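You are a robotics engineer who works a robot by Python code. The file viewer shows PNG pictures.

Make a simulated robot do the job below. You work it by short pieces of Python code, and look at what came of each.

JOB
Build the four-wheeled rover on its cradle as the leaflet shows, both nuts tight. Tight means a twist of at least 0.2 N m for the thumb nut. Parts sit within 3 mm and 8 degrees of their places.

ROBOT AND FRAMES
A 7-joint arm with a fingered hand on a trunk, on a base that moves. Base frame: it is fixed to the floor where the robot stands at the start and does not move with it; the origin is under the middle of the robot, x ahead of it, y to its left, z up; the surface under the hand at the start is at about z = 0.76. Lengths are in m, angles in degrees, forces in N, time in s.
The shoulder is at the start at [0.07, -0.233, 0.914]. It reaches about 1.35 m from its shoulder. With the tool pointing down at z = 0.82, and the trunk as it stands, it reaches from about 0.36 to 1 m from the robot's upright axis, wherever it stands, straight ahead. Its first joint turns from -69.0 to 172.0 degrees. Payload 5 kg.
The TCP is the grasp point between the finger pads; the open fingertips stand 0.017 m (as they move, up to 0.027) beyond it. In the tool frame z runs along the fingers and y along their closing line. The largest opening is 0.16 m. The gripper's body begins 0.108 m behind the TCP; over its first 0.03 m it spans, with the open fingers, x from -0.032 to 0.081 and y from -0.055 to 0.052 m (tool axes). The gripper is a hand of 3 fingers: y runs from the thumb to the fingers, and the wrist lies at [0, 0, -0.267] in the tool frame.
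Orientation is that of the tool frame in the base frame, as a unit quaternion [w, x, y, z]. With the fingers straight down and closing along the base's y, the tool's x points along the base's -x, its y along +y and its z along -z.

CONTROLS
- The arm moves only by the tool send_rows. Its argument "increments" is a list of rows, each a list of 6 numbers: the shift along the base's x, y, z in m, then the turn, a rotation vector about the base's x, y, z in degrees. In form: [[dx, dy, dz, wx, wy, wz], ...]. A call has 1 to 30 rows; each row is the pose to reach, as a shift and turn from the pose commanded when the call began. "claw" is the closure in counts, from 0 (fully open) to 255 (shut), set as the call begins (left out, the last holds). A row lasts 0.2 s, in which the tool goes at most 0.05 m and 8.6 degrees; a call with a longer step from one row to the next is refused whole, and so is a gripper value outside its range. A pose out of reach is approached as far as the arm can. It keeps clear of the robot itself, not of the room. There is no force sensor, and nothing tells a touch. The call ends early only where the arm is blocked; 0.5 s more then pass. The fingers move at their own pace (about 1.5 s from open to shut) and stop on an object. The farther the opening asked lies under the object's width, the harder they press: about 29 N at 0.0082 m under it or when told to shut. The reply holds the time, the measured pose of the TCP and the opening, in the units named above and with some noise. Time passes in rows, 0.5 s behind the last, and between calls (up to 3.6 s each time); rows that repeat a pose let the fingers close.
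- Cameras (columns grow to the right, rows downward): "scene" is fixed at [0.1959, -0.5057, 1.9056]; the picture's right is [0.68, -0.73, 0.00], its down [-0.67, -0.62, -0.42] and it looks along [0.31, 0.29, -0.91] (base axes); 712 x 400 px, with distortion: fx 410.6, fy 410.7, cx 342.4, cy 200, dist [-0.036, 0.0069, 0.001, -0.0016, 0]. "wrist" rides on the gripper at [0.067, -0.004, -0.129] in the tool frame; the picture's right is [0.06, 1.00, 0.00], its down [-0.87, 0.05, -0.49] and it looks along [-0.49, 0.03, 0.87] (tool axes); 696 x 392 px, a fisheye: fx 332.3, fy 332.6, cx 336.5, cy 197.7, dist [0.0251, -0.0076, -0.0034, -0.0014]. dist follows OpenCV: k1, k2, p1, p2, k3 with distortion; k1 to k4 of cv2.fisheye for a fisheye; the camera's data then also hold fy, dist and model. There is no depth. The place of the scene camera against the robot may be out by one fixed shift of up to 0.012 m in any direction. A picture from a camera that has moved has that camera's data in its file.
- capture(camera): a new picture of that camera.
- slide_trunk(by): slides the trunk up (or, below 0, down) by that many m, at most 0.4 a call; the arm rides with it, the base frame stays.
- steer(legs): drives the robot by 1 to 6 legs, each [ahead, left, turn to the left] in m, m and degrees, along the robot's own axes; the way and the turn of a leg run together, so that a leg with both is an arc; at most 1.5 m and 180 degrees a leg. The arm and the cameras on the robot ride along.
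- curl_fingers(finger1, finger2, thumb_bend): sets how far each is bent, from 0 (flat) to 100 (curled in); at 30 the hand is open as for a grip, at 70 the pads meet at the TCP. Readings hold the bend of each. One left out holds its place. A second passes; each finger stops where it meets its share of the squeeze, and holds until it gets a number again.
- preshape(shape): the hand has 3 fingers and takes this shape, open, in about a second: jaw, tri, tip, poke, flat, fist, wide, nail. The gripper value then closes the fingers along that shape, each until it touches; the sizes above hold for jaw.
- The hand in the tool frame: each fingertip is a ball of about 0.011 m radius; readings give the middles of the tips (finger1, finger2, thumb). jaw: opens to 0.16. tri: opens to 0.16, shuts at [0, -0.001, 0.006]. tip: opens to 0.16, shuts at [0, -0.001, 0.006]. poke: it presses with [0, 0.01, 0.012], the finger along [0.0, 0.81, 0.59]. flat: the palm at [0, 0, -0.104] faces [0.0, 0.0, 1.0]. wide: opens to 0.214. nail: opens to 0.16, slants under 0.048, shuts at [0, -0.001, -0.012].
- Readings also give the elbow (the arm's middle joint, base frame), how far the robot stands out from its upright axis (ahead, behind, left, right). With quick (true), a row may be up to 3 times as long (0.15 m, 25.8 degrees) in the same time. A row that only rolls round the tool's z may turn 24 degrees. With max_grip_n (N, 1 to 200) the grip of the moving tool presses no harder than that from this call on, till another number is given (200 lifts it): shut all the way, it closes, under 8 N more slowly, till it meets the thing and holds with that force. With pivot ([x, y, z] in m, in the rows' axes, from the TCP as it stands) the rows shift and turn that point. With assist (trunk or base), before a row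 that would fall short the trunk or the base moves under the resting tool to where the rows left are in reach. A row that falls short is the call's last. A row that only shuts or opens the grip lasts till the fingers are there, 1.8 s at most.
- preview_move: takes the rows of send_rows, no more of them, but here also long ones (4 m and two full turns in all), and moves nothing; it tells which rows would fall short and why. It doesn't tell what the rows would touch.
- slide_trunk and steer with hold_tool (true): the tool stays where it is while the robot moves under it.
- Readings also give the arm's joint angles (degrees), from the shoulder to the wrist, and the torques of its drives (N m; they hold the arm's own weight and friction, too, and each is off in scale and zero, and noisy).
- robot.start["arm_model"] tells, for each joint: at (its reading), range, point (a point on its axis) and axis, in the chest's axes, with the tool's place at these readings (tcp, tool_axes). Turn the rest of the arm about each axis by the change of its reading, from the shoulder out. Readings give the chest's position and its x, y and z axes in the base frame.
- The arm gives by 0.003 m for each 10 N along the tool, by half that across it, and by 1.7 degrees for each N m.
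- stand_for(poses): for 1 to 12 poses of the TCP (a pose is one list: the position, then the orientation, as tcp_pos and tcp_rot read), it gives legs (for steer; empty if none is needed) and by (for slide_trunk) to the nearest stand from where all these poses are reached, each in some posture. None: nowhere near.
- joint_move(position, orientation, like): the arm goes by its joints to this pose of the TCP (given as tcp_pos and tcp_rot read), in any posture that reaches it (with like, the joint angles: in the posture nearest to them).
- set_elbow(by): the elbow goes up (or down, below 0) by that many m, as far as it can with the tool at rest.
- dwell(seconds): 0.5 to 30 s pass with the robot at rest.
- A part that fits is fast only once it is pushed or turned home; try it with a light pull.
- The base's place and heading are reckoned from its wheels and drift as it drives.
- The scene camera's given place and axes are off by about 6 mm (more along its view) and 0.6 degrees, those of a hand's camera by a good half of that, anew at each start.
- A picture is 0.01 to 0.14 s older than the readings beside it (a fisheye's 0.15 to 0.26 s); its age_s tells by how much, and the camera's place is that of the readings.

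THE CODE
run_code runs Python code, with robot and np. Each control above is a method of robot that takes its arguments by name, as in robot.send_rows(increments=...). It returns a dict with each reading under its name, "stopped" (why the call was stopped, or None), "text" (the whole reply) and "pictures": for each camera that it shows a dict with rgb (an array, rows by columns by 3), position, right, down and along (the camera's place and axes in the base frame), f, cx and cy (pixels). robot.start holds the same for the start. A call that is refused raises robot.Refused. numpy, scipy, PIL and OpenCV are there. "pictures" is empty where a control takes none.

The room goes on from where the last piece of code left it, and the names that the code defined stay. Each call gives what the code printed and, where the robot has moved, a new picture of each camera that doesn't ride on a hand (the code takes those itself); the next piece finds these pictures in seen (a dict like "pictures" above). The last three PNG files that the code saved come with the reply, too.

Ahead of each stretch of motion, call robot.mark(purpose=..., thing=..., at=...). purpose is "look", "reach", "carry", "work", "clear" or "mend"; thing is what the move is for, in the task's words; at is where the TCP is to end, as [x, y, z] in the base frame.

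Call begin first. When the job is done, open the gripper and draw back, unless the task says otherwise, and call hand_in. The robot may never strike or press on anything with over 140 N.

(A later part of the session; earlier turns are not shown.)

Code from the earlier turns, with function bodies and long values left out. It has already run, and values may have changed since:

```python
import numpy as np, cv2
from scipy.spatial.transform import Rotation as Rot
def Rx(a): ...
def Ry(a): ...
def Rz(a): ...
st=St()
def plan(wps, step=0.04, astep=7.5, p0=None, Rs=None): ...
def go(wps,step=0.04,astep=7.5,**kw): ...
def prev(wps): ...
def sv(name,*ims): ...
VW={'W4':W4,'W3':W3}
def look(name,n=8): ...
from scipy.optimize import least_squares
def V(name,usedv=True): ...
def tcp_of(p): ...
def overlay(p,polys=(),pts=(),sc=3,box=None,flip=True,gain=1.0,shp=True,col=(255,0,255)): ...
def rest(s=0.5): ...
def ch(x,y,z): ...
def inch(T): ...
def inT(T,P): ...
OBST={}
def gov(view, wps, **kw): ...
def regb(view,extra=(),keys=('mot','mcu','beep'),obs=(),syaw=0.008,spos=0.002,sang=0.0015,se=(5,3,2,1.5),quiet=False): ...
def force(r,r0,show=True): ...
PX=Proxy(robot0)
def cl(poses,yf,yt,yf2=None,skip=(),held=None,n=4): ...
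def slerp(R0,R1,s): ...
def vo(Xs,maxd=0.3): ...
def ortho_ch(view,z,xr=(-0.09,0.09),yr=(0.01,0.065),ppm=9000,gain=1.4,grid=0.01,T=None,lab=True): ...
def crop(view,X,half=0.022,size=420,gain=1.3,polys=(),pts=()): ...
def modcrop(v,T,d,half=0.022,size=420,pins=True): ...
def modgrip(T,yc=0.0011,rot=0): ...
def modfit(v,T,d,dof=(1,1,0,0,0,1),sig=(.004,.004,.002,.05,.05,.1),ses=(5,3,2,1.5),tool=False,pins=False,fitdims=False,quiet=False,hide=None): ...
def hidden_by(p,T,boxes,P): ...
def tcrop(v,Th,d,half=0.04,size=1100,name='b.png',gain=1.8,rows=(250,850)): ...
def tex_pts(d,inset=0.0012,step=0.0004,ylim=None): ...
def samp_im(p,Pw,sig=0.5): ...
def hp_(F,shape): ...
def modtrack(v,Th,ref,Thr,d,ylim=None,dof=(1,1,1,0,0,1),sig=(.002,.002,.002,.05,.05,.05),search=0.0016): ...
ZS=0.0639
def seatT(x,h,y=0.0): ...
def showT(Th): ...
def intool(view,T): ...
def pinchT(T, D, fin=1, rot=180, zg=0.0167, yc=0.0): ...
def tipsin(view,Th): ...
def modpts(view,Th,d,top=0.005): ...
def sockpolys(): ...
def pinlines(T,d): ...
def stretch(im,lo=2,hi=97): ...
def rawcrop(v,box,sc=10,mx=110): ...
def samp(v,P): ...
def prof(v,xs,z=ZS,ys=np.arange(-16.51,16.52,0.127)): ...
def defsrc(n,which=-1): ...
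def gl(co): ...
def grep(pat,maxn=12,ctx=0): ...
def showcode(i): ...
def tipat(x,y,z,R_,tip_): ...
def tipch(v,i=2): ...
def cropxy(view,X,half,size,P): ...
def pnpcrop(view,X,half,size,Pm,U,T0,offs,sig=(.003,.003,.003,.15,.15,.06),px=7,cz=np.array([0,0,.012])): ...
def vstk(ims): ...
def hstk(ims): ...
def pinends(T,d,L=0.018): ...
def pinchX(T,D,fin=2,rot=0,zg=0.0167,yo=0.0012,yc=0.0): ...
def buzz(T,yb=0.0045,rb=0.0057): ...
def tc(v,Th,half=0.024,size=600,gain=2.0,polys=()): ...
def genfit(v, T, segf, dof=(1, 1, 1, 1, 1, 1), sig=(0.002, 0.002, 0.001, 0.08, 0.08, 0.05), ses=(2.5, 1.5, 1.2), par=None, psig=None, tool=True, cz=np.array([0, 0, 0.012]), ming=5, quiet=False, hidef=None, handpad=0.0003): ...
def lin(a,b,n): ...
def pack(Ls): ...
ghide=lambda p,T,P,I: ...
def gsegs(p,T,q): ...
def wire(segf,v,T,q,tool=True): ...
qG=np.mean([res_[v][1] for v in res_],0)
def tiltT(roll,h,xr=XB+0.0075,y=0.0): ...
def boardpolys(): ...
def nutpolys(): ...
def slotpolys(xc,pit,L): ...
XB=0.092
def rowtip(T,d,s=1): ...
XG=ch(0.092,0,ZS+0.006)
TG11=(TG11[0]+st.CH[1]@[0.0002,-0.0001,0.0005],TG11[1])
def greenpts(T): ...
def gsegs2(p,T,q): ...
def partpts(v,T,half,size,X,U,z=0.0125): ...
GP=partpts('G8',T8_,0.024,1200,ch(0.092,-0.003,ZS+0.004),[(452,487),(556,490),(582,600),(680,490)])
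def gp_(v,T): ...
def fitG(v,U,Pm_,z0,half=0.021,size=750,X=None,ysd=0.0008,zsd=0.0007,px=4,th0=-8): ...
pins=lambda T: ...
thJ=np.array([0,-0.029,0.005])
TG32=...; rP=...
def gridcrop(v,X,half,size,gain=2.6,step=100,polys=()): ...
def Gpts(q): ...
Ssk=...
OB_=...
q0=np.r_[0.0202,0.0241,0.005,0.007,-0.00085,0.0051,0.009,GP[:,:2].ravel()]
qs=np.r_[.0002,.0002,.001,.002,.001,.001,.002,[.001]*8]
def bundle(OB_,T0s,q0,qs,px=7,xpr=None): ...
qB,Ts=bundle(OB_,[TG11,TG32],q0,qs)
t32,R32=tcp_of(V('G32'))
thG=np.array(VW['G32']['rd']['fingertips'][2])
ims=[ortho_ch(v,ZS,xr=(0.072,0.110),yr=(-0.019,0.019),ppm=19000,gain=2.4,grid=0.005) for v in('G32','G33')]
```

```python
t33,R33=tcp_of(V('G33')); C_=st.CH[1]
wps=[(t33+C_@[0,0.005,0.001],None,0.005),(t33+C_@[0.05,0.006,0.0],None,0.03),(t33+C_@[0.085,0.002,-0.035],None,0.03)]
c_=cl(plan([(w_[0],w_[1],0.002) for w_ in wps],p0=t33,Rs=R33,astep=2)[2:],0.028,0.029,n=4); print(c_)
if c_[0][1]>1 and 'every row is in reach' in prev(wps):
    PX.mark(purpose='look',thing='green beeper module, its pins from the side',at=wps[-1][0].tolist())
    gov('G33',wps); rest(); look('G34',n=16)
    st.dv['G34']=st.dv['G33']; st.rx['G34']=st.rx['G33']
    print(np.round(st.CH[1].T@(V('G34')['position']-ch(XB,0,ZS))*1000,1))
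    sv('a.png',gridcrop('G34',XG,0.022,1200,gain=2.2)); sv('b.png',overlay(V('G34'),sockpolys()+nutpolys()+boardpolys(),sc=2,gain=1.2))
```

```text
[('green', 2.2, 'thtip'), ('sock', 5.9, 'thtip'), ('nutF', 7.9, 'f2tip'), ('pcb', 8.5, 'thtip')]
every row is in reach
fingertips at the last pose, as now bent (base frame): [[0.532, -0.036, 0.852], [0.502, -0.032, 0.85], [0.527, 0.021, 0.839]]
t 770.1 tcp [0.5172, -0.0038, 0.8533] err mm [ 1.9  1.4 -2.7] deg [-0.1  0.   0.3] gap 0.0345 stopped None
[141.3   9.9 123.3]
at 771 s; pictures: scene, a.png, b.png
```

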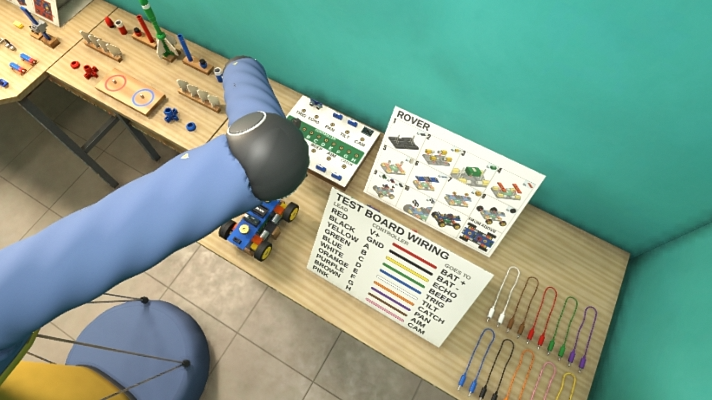

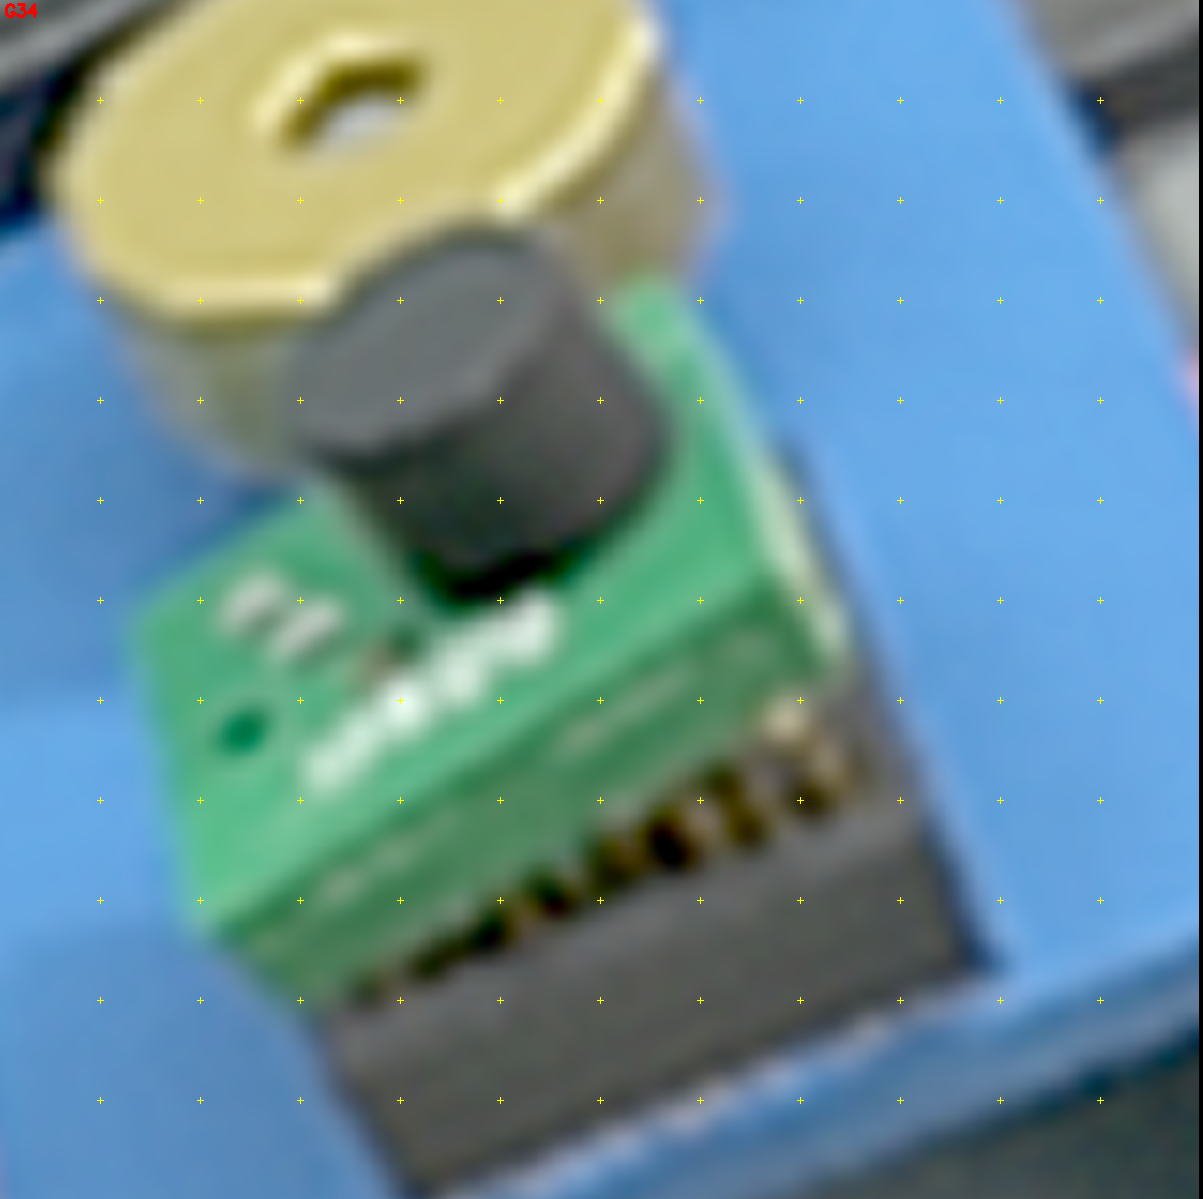

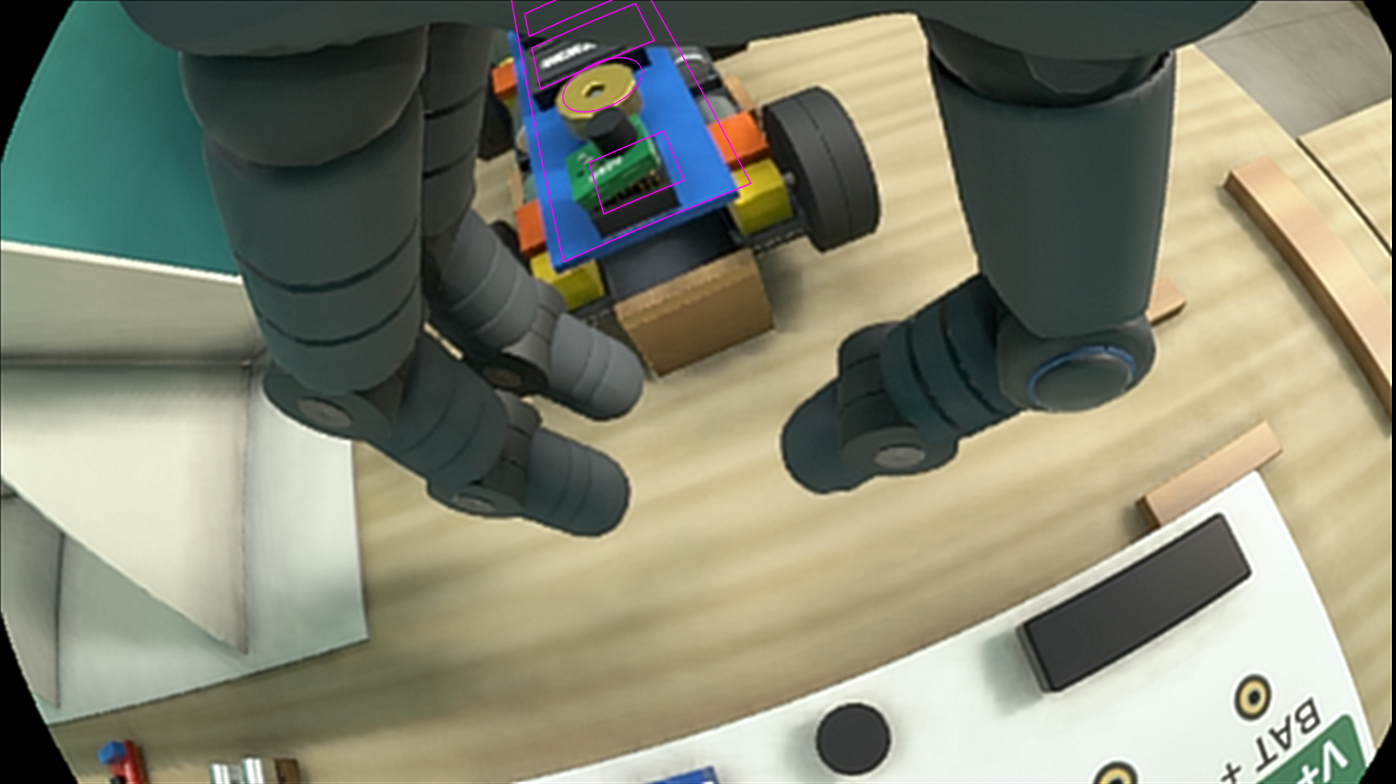

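```python
Ssk['sbpp']=(103.3,11.8,55.4)
OB2={'G32':(0.019,0,OB_['G32'][2]),
 'G34':(0.022,0,dict(tmm=(130,620),tpm=(200,935),bpm=(295,1015),tpp=(775,572),bpp=(845,668),tmp=(660,275),bt=(415,345),c0=(255,600),c1=(305,628),c2=(241,730),c3=(385,660),spm=(335,1068),spp=(928,808),sbpp=(995,970),smp=(795,432)))}
exec(defsrc('bundle').replace('[15.]','[80.]'))
qB2,Ts2=bundle(OB2,[Ts[1]],qB,np.r_[.00013,.00017,.0002,.0003,.0002,.0002,.0003,[.0002]*8])
```

```text
G32 {'tmm': [-2, -2], 'tmp': [5, -8], 'tpm': [5, 6], 'tpp': [-7, 9], 'bpm': [-8, -6], 'bpp': [-3, -3], 'bt': [-1, 4], 'c0': [1, -3], 'c1': [-1, -2], 'c2': [0, -1], 'c3': [-5, 4], 'spm': [1, 7], 'spp': [7, 2], 'smp': [6, -9]} [14. 16.]
G34 {'tmm': [-2, 2], 'tpm': [1, -2], 'bpm': [-6, 9], 'tpp': [1, -8], 'bpp': [9, -2], 'tmp': [-3, 1], 'bt': [9, -11], 'c0': [-1, 8], 'c1': [5, 6], 'c2': [2, 1], 'c3': [2, -5], 'spm': [-14, 0], 'spp': [10, 0], 'sbpp': [5, -6], 'smp': [-16, 5]} [-97.  26.]
q [19.9  23.72  5.43  8.27 -0.85  5.43  8.78] sd [0.11 0.12 0.15 0.3  0.17 0.15 0.22]
(array([92.3,  0.7, 60.4]), array([12.  , -4.48, -0.1 ])) sd [ 0.3  0.2  0.3  9.8 11.8  6.7]
{'pmm': [85.1, -8.1, 56.2], 'pmp': [84.8, 10.3, 60.1], 'ppm': [100.0, -8.1, 57.4], 'ppp': [99.8, 10.3, 61.3], 'bmm': [82.0, -12.2, 63.6], 'bpm': [101.9, -12.2, 65.1], 'bmp': [81.7, 11.0, 68.5], 'bpp': [101.5, 11.0, 70.1], 'bt': [89.8, 1.7, 81.7]}
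at 771 s; pictures: none, as the robot has not moved
```

```python
TG34=Ts2[0]; OBST['green']=greenpts(TG34)
e32=t32-VW['G32']['cmd_p']; E32=R32@VW['G32']['cmd_R'].T
RG3=st.CH[1]@Ry(3)@Rx(-2)@Rz(-20+180)@np.diag([-1.,1.,-1.]); print(inch((t32,RG3))[1],inch((t32,R32))[1],st.CH[1].T@RG3[:,2])
tw=st.p+e32; Rw=E32@st.R
wps=[(tipat(150,16,88,slerp(Rw,RG3,0.4),thJ),slerp(Rw,RG3,0.4),0.035),(tipat(112,7,104,RG3,thJ),RG3,0.035),(tipat(92,3.2,103,RG3,thJ),RG3,0.022),(tipat(91.5,3,99.5,RG3,thJ),RG3,0.01)]
c_=cl(plan([(w_[0],w_[1],0.002) for w_ in wps],p0=tw,Rs=Rw,astep=2),0.028,0.029,n=4); print(c_)
wc=[(w_[0]-e32,E32.T@w_[1],w_[2]) for w_ in wps]
if c_[0][1]>1 and 'every row is in reach' in prev(wc):
    PX.mark(purpose='work',thing='green beeper module, pressed home with the thumb',at=tipat(92,6,88,RG3,thJ).tolist())
    go(wc); rest(); look('G35',n=10); rP=st.last
    regb('G35',[OBST['green']],keys=('beep','mot'),x0=st.rx['G33'],se=(3,2,1.5,1.2)); tipch('G35',2)
    sv('a.png',hstk([crop('G35',XG,0.022,750,gain=2.6,polys=pp) for pp in((),wire(gsegs,'G35',TG34,qG,False)+sockpolys())]))
```

```text
[177.09   2.14 -20.  ] [167.42  -4.69 -20.96] [-0.05230407 -0.0348995  -0.9980212 ]
[('green', 5.7, 'thtip'), ('pcb', 18.8, 'f2tip'), ('sock', 21.2, 'f2tip'), ('nutF', 26.4, 'thtip')]
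every row is in reach
fingertips at the last pose, as now bent (base frame): [[0.452, -0.075, 0.905], [0.422, -0.072, 0.906], [0.445, -0.017, 0.903]]
t 772.8 tcp [0.4404, -0.0424, 0.9102] err mm [ 3.  -0.1 -0.5] deg [-0.1  0.1  0.2] gap 0.0345 stopped None
 regb G35 n 331 / 388 med 0.22 dv [-0.7  0.1 -1.2] [ 0.11 -0.38  0.03  1.06]
  tip 2 in chassis [ 92.9   4.8 100.7] [-0.0002, -0.0288, 0.005]
at 773 s; pictures: scene, a.png
```

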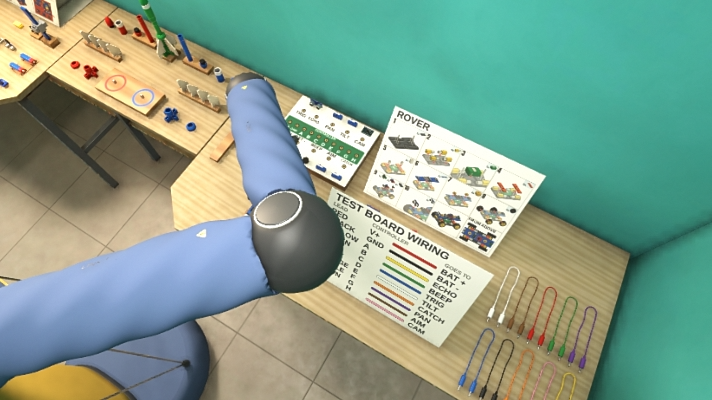

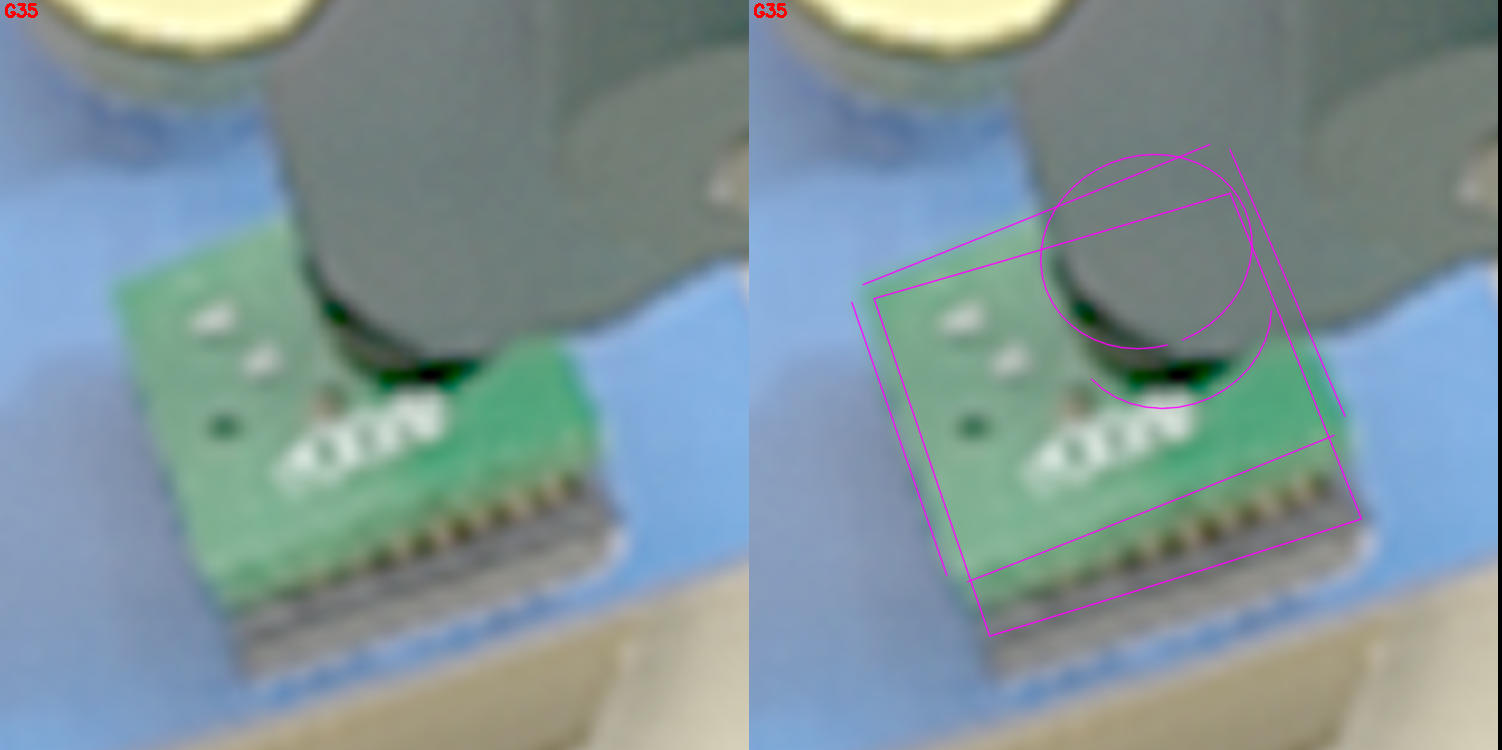

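```python
t35,R35=tcp_of(V('G35')); thG=np.array(VW['G35']['rd']['fingertips'][2])
gov('G35',[(tipat(92,4,96.5,R35,thG),None,0.003),(tipat(92.2,5.5,89,R35,thG),None,0.0015)]); rest(); look('G36',n=8); force(st.last,rP); print(st.last['fingertips'])
regb('G36',[OBST['green']],keys=('beep','mot'),x0=st.rx['G35'],se=(3,2,1.5,1.2)); tipch('G36',2)
TGs=seatT(XB,-0.0066)
sv('a.png',hstk([crop('G36',XG,0.022,750,gain=2.6,polys=pp) for pp in((),wire(gsegs2,'G36',TGs,qG,False)+sockpolys())]))
sv('b.png',overlay(V('G36'),sockpolys()+nutpolys()+boardpolys(),sc=2,gain=1.2))
```

```text
t 775.1 tcp [0.4385, -0.0401, 0.9031] err mm [1.9 1.6 4.1] deg [ 0.6 -0.2  0.1] gap 0.0345 stopped None
  F(chassis axes) [-2.  -5.5 -9.4] resid [-0.19 -0.02  0.24  0.61 -0.02 -0.12 -0.  ]
[[0.0152, 0.027, 0.0057], [-0.0149, 0.028, 0.0053], [-0.0009, -0.0298, 0.0051]]
 regb G36 n 329 / 393 med 0.19 dv [-1.  -0.  -2.2] [ 0.09 -0.36  0.04  1.35]
  tip 2 in chassis [91.8  8.1 92.4] [-0.0009, -0.0298, 0.0051]
at 776 s; pictures: scene, a.png, b.png
```

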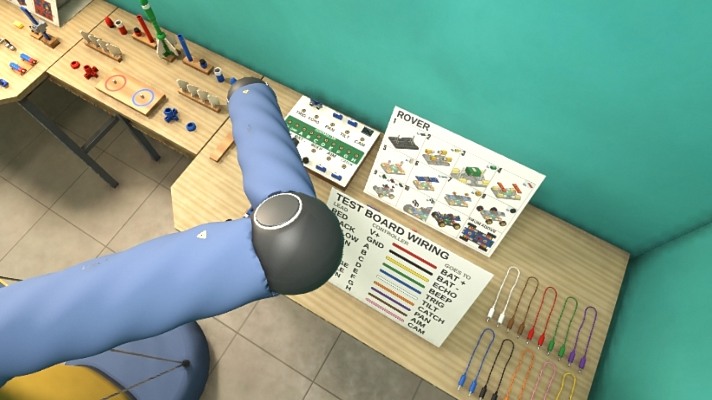

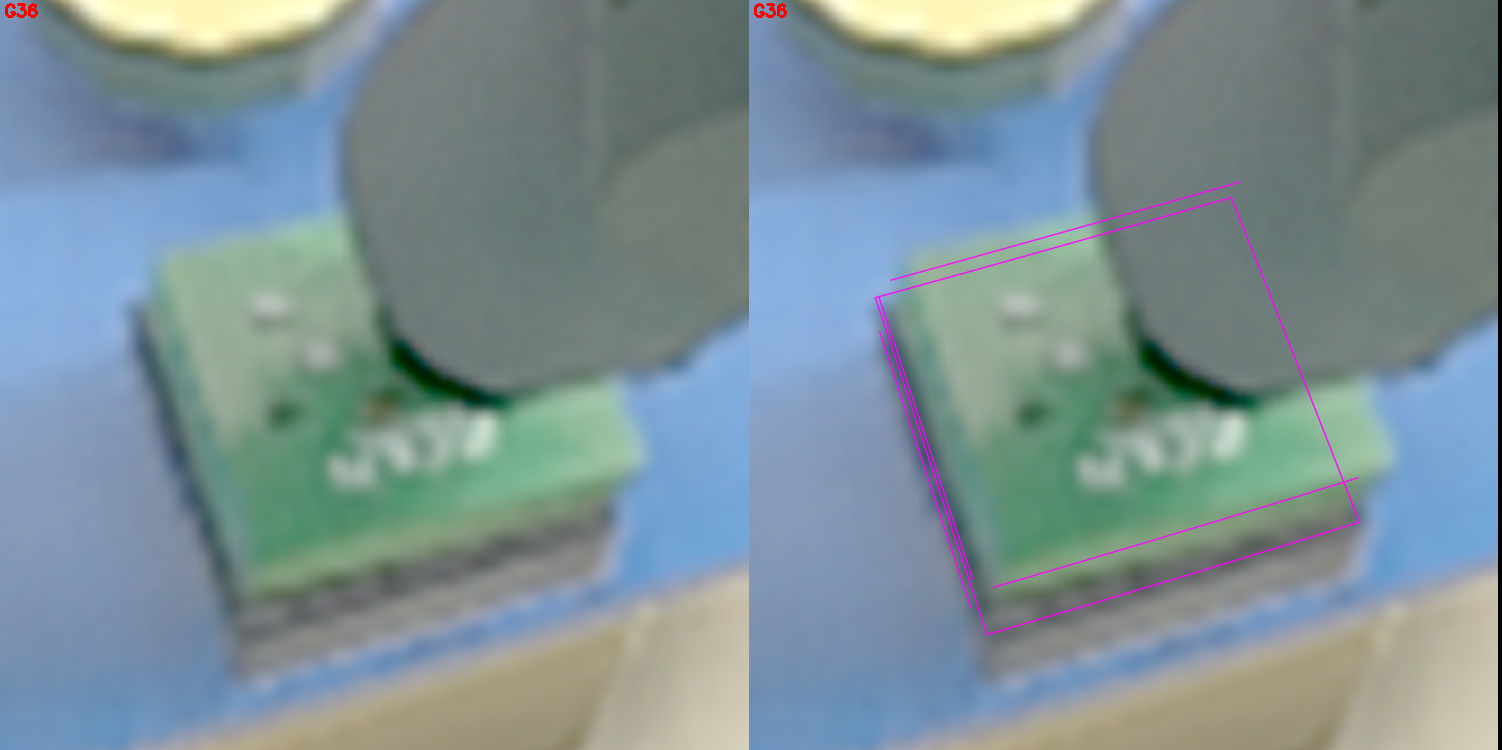

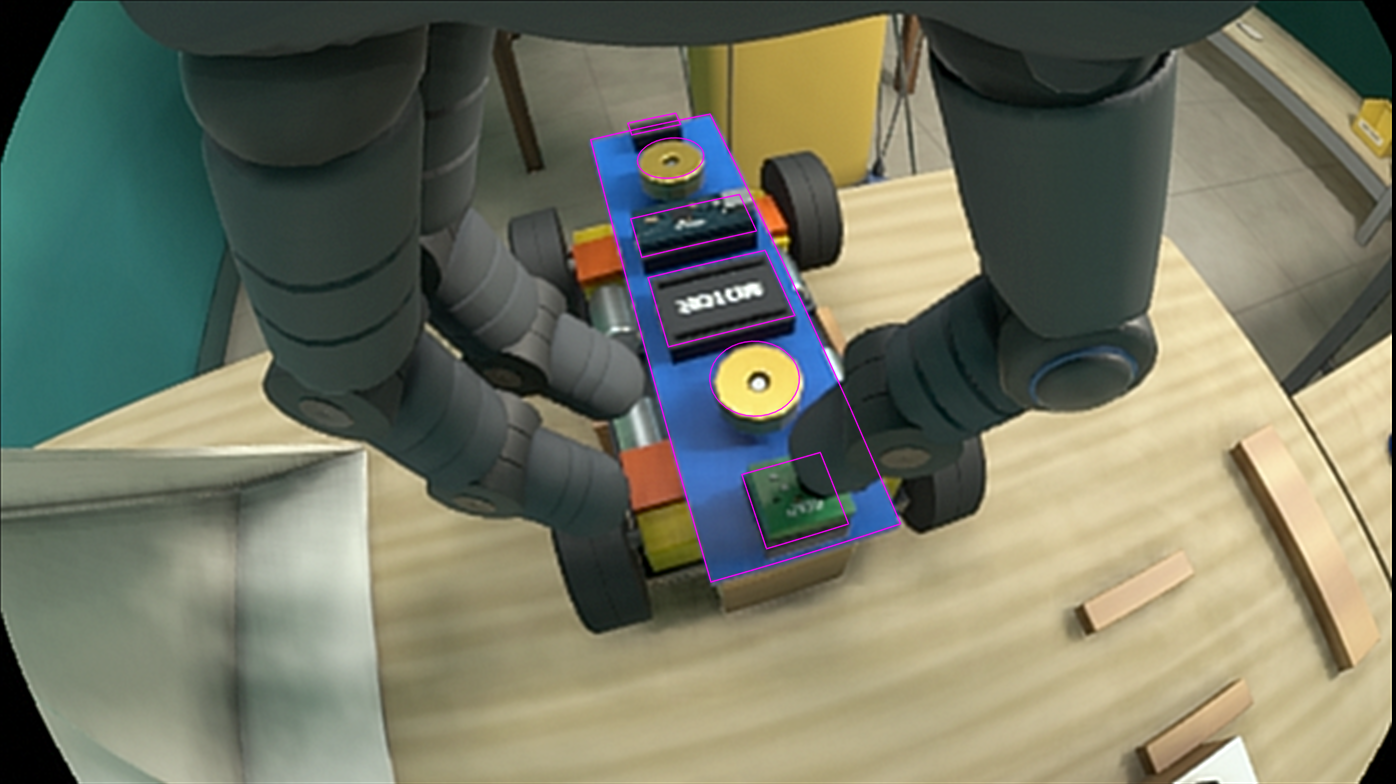

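```python
for n in ['send','go','gov','plan','force','look','crop','tipch','tipat','regb','seatT','rest']:
    try:
        print(defsrc(n))
    except Exception as e:
        print(n,e)
```

```text
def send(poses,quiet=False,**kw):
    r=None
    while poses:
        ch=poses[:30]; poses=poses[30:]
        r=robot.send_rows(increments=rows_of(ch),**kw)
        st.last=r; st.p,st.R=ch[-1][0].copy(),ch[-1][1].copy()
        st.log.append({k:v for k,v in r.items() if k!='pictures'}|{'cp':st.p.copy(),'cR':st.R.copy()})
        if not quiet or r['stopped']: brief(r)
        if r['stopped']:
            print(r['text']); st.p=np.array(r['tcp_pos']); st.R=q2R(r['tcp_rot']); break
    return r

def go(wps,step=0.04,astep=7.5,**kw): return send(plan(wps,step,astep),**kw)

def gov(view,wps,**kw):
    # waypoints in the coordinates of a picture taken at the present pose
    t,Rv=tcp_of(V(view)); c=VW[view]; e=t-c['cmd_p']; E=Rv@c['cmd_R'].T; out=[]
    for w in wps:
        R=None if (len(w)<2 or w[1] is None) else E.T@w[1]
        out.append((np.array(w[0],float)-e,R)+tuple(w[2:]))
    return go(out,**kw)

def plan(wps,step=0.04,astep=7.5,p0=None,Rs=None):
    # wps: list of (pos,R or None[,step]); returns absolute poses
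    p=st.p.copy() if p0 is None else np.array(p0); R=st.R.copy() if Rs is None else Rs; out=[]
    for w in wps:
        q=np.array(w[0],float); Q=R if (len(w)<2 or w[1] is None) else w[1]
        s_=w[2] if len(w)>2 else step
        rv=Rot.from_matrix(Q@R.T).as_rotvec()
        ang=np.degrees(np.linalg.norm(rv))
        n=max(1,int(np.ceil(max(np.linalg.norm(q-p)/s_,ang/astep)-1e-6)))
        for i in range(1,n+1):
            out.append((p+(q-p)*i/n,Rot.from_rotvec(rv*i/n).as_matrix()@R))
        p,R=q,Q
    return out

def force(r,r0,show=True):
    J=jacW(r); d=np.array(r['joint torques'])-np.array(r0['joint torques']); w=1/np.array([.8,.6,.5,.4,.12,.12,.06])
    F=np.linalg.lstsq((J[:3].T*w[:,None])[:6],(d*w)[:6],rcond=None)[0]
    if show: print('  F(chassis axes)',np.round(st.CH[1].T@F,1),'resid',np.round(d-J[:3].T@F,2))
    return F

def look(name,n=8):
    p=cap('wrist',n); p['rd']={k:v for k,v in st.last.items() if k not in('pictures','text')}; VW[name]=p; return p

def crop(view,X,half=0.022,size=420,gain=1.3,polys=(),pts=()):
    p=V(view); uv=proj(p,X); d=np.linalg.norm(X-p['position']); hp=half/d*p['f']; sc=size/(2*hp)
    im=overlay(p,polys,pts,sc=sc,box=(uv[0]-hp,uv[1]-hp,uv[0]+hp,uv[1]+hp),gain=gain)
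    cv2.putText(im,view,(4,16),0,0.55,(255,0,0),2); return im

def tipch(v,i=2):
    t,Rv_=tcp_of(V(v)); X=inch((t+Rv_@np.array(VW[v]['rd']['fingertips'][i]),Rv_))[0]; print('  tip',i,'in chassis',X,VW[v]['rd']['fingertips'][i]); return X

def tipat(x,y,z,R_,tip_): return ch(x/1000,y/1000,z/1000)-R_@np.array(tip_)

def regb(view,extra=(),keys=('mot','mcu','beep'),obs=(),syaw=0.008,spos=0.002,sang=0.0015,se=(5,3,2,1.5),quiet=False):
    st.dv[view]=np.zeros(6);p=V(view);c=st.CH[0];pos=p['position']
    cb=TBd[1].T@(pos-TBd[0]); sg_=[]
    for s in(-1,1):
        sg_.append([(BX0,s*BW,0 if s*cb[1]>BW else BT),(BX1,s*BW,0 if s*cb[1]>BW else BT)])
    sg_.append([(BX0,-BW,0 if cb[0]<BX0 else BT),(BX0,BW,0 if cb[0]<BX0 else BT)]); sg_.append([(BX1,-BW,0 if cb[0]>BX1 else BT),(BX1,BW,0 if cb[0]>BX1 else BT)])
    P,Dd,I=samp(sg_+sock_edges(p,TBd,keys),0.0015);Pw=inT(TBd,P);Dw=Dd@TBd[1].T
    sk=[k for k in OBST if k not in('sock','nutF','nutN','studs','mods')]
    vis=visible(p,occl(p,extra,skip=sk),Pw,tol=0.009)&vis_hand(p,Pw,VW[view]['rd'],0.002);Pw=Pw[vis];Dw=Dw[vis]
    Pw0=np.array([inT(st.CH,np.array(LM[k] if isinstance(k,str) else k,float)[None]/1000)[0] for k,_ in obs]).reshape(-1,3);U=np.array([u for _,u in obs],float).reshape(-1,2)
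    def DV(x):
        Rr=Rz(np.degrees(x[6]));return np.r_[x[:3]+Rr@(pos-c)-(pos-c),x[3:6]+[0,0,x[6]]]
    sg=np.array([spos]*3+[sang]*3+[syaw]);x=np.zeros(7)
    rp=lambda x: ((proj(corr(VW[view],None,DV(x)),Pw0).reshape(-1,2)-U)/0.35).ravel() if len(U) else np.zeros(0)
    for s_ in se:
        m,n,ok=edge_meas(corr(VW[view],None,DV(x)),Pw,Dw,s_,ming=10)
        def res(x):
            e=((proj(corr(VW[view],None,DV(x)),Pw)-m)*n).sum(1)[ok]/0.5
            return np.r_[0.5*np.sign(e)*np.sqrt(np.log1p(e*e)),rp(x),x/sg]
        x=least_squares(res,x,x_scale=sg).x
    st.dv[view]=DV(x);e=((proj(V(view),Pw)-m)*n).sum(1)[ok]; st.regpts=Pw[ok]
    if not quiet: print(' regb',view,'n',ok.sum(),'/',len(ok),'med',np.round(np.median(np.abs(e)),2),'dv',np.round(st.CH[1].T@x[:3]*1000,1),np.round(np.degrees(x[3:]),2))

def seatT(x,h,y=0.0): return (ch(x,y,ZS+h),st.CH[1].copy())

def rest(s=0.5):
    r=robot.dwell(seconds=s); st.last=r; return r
at 776 s; pictures: none, as the robot has not moved
```

```python
import inspect
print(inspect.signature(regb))
try:
    print(defsrc('showcode'))
except Exception as e: print(e)
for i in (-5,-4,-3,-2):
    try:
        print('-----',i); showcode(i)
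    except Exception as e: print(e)
```

```text
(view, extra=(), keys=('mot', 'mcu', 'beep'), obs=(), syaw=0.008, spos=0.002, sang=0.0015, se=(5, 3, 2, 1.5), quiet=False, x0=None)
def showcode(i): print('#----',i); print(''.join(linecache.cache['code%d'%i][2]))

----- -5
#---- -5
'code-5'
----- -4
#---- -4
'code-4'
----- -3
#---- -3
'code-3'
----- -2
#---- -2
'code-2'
at 776 s; pictures: none, as the robot has not moved
```

```python
import linecache
look('G37',n=12); st.dv['G37']=st.dv['G36']; st.rx['G37']=st.rx['G36']
force(st.last,rP)
sv('a.png',hstk([crop('G37',XG,0.022,750,gain=2.6,polys=pp) for pp in((),wire(gsegs2,'G37',TGs,qG,False)+sockpolys())]))
sv('b.png',overlay(V('G37'),sockpolys()+nutpolys()+boardpolys(),sc=2,gain=1.2))
print(defsrc('gsegs2')); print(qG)
```

```text
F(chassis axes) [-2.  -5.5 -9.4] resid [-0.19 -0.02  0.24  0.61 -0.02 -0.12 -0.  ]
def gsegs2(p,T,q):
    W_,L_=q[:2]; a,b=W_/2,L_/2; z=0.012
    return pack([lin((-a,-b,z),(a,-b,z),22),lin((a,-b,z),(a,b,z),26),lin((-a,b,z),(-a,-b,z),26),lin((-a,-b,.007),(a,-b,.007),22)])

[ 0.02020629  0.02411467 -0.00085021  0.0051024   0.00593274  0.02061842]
at 776 s; pictures: a.png, b.png
```

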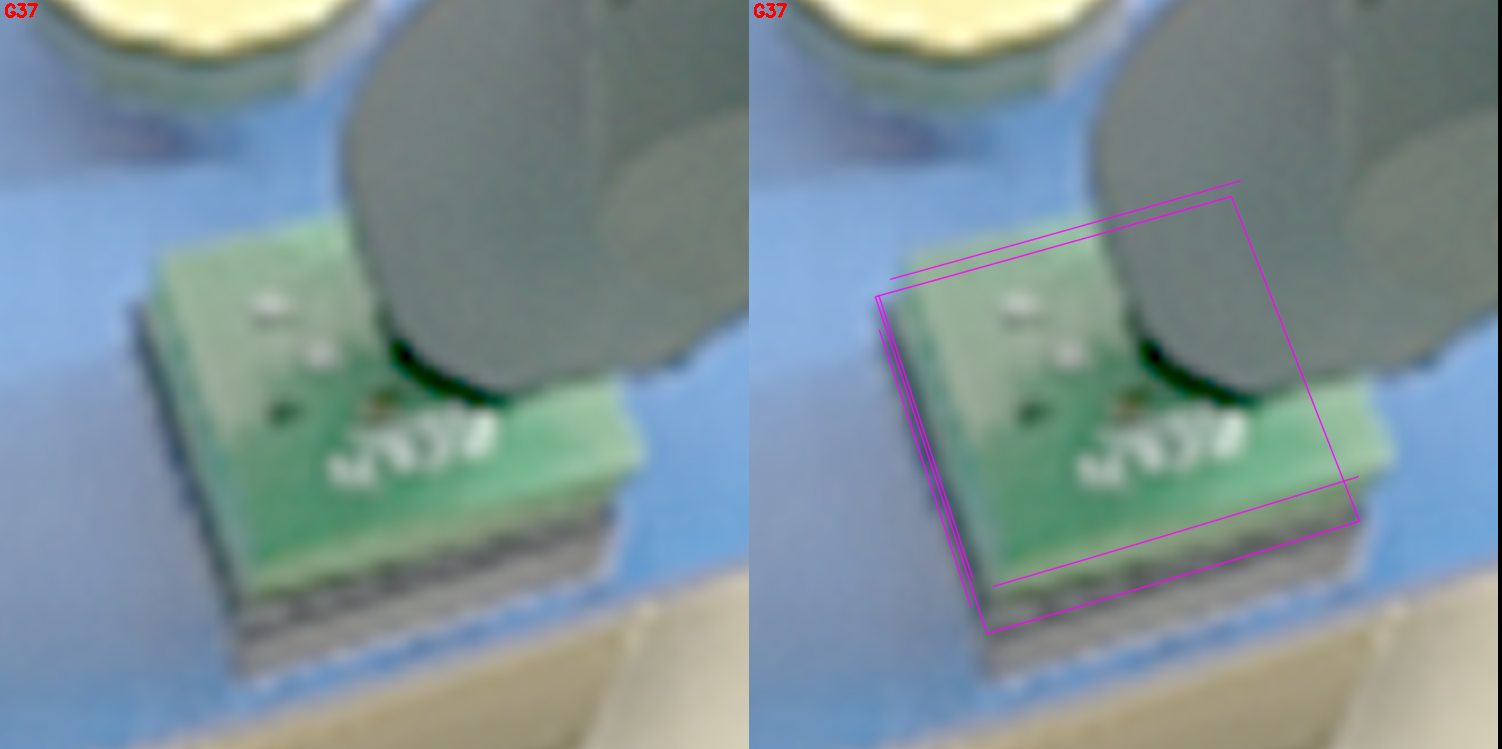

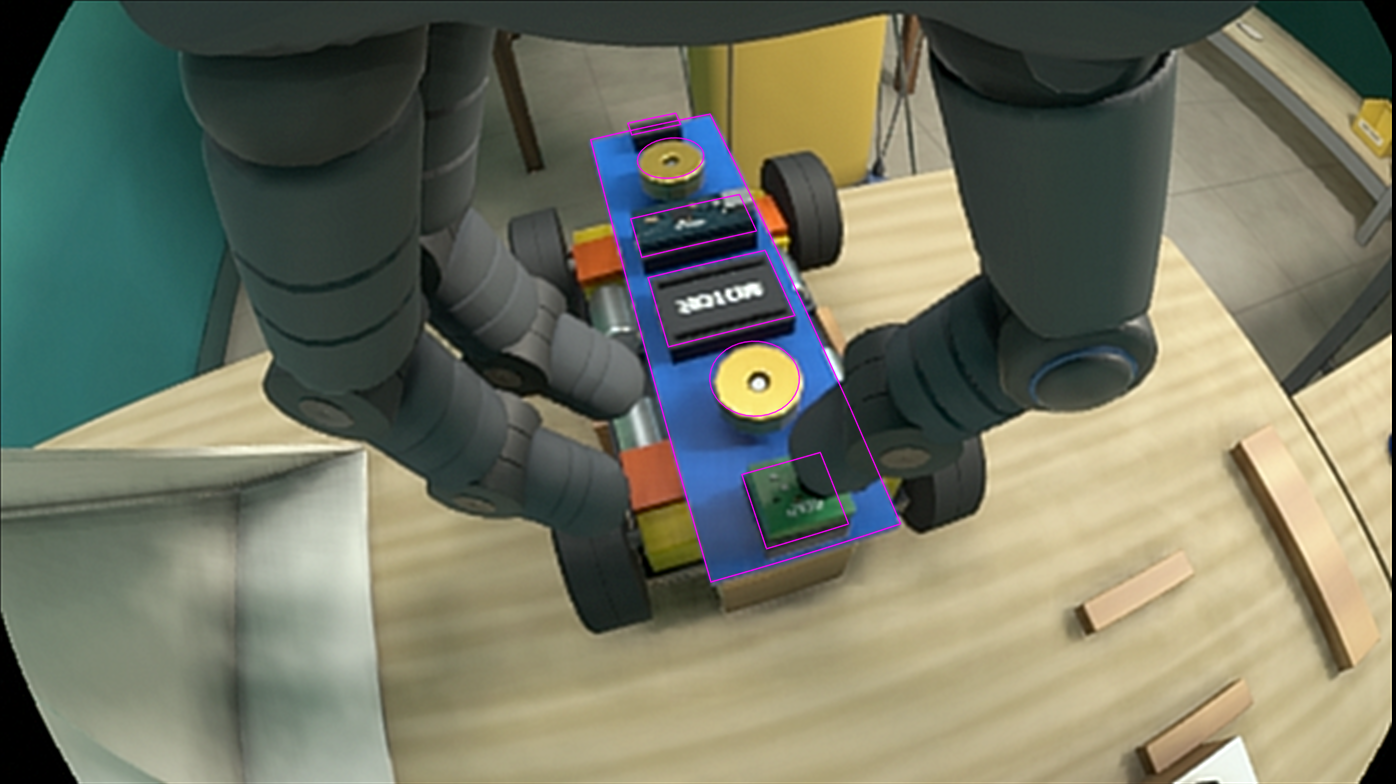

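```python
C_=st.CH[1]
p0_=st.p.copy()
for k in (1,2):
    go([(p0_+C_@np.array([0,-0.0012*k,-0.0013*k]),None,0.001)],quiet=True)
    F_=C_.T@force(st.last,rP)
    if np.linalg.norm(F_)>21: break
rest(); look('G38',n=8); force(st.last,rP); print(st.last['fingertips'])
regb('G38',[OBST['green']],keys=('beep','mot'),x0=st.rx['G36'],se=(3,2,1.5,1.2)); tipch('G38',2)
sv('a.png',hstk([crop('G38',XG,0.022,750,gain=2.6,polys=pp) for pp in((),wire(gsegs2,'G38',TGs,qG,False)+sockpolys())]))
sv('b.png',overlay(V('G38'),sockpolys()+nutpolys()+boardpolys(),sc=2,gain=1.2))
```

```text
F(chassis axes) [ -1.7  -7.2 -11.2] resid [ 0.08 -0.06  0.04  0.46 -0.01 -0.09  0.  ]
  F(chassis axes) [ -2.1  -6.2 -11.5] resid [-0.08 -0.72  0.03  0.26 -0.04 -0.07  0.05]
  F(chassis axes) [ -2.2  -6.5 -11.4] resid [ 0.25  0.01 -0.04  0.57 -0.   -0.1   0.05]
[[0.0152, 0.027, 0.0057], [-0.0149, 0.028, 0.0053], [0.0, -0.028, 0.0052]]
 regb G38 n 311 / 388 med 0.17 dv [-0.3  0.6 -2.5] [ 0.08 -0.35  0.04  1.46]
  tip 2 in chassis [92.9  5.4 90.5] [0.0, -0.028, 0.0052]
at 778 s; pictures: scene, a.png, b.png
```

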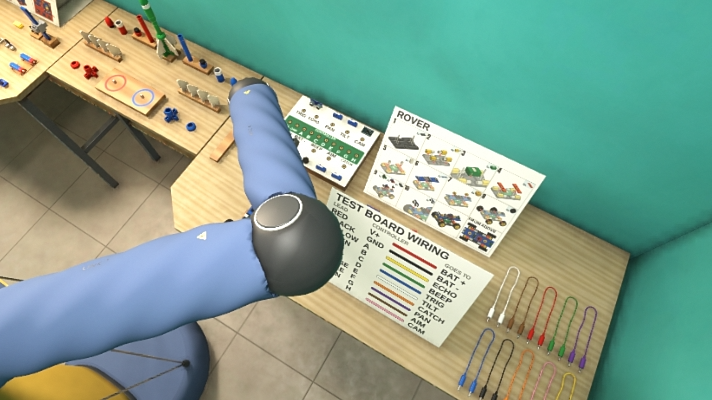

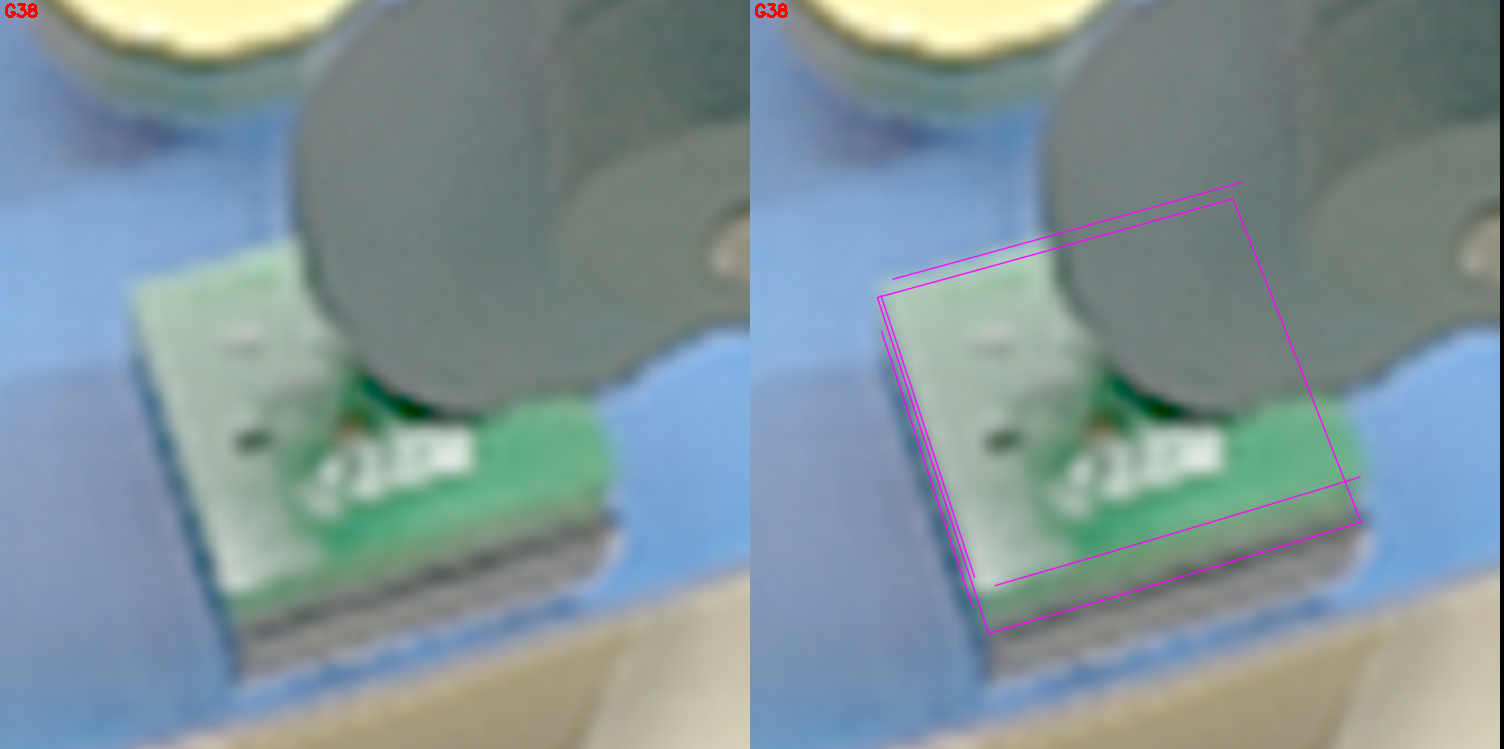

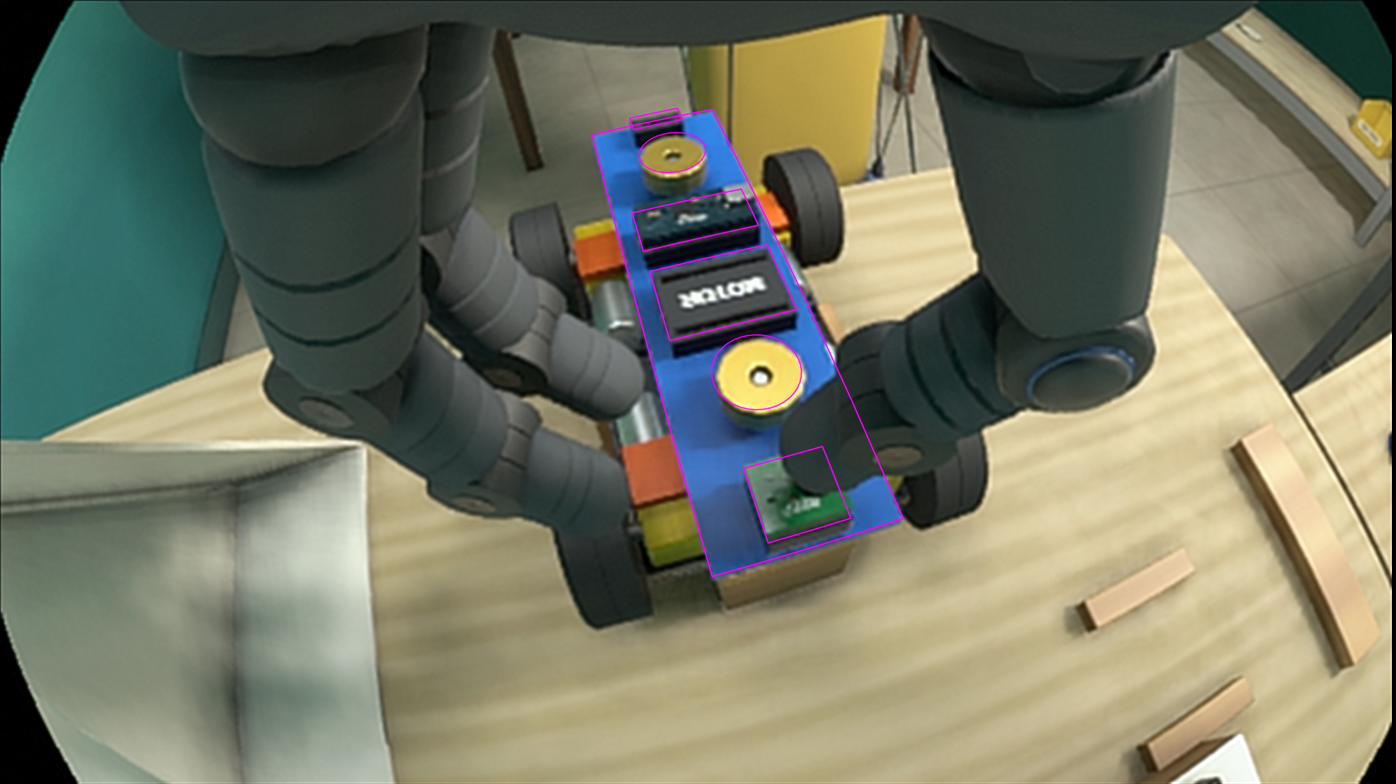

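```python
p0_=st.p.copy()
for k in (1,2,3):
    go([(p0_+C_@np.array([0,-0.0003*k,-0.0012*k]),None,0.0013)],quiet=True)
    F_=C_.T@force(st.last,rP)
    if np.linalg.norm(F_)>20: break
rest(); look('G39',n=8); force(st.last,rP); print(st.last['fingertips'])
regb('G39',[OBST['green']],keys=('beep','mot'),x0=st.rx['G38'],se=(3,2,1.5,1.2)); tipch('G39',2)
sv('a.png',hstk([crop('G39',XG,0.022,750,gain=2.6,polys=pp) for pp in((),wire(gsegs2,'G39',TGs,qG,False)+sockpolys())]))
sv('b.png',overlay(V('G39'),sockpolys()+nutpolys()+boardpolys(),sc=2,gain=1.2))
```

```text
F(chassis axes) [ -2.2  -6.9 -14. ] resid [-0.33 -0.13  0.31  0.59 -0.03 -0.12  0.  ]
  F(chassis axes) [ -2.3  -7.1 -17.4] resid [-0.59 -0.14  0.38  0.15 -0.03 -0.05  0.01]
  F(chassis axes) [ -1.5  -7.2 -18.4] resid [-0.58  0.03  0.39  0.17 -0.02 -0.05  0.02]
  F(chassis axes) [ -1.7  -7.2 -18.3] resid [-0.25  0.01  0.18  0.11 -0.01 -0.03  0.03]
[[0.0152, 0.027, 0.0057], [-0.0149, 0.028, 0.0053], [-0.0009, -0.028, 0.0044]]
 regb G39 n 309 / 389 med 0.17 dv [-1.9 -0.4 -3. ] [ 0.08 -0.37  0.05  1.5 ]
  tip 2 in chassis [91.9  5.4 91. ] [-0.0009, -0.028, 0.0044]
at 779 s; pictures: scene, a.png, b.png
```

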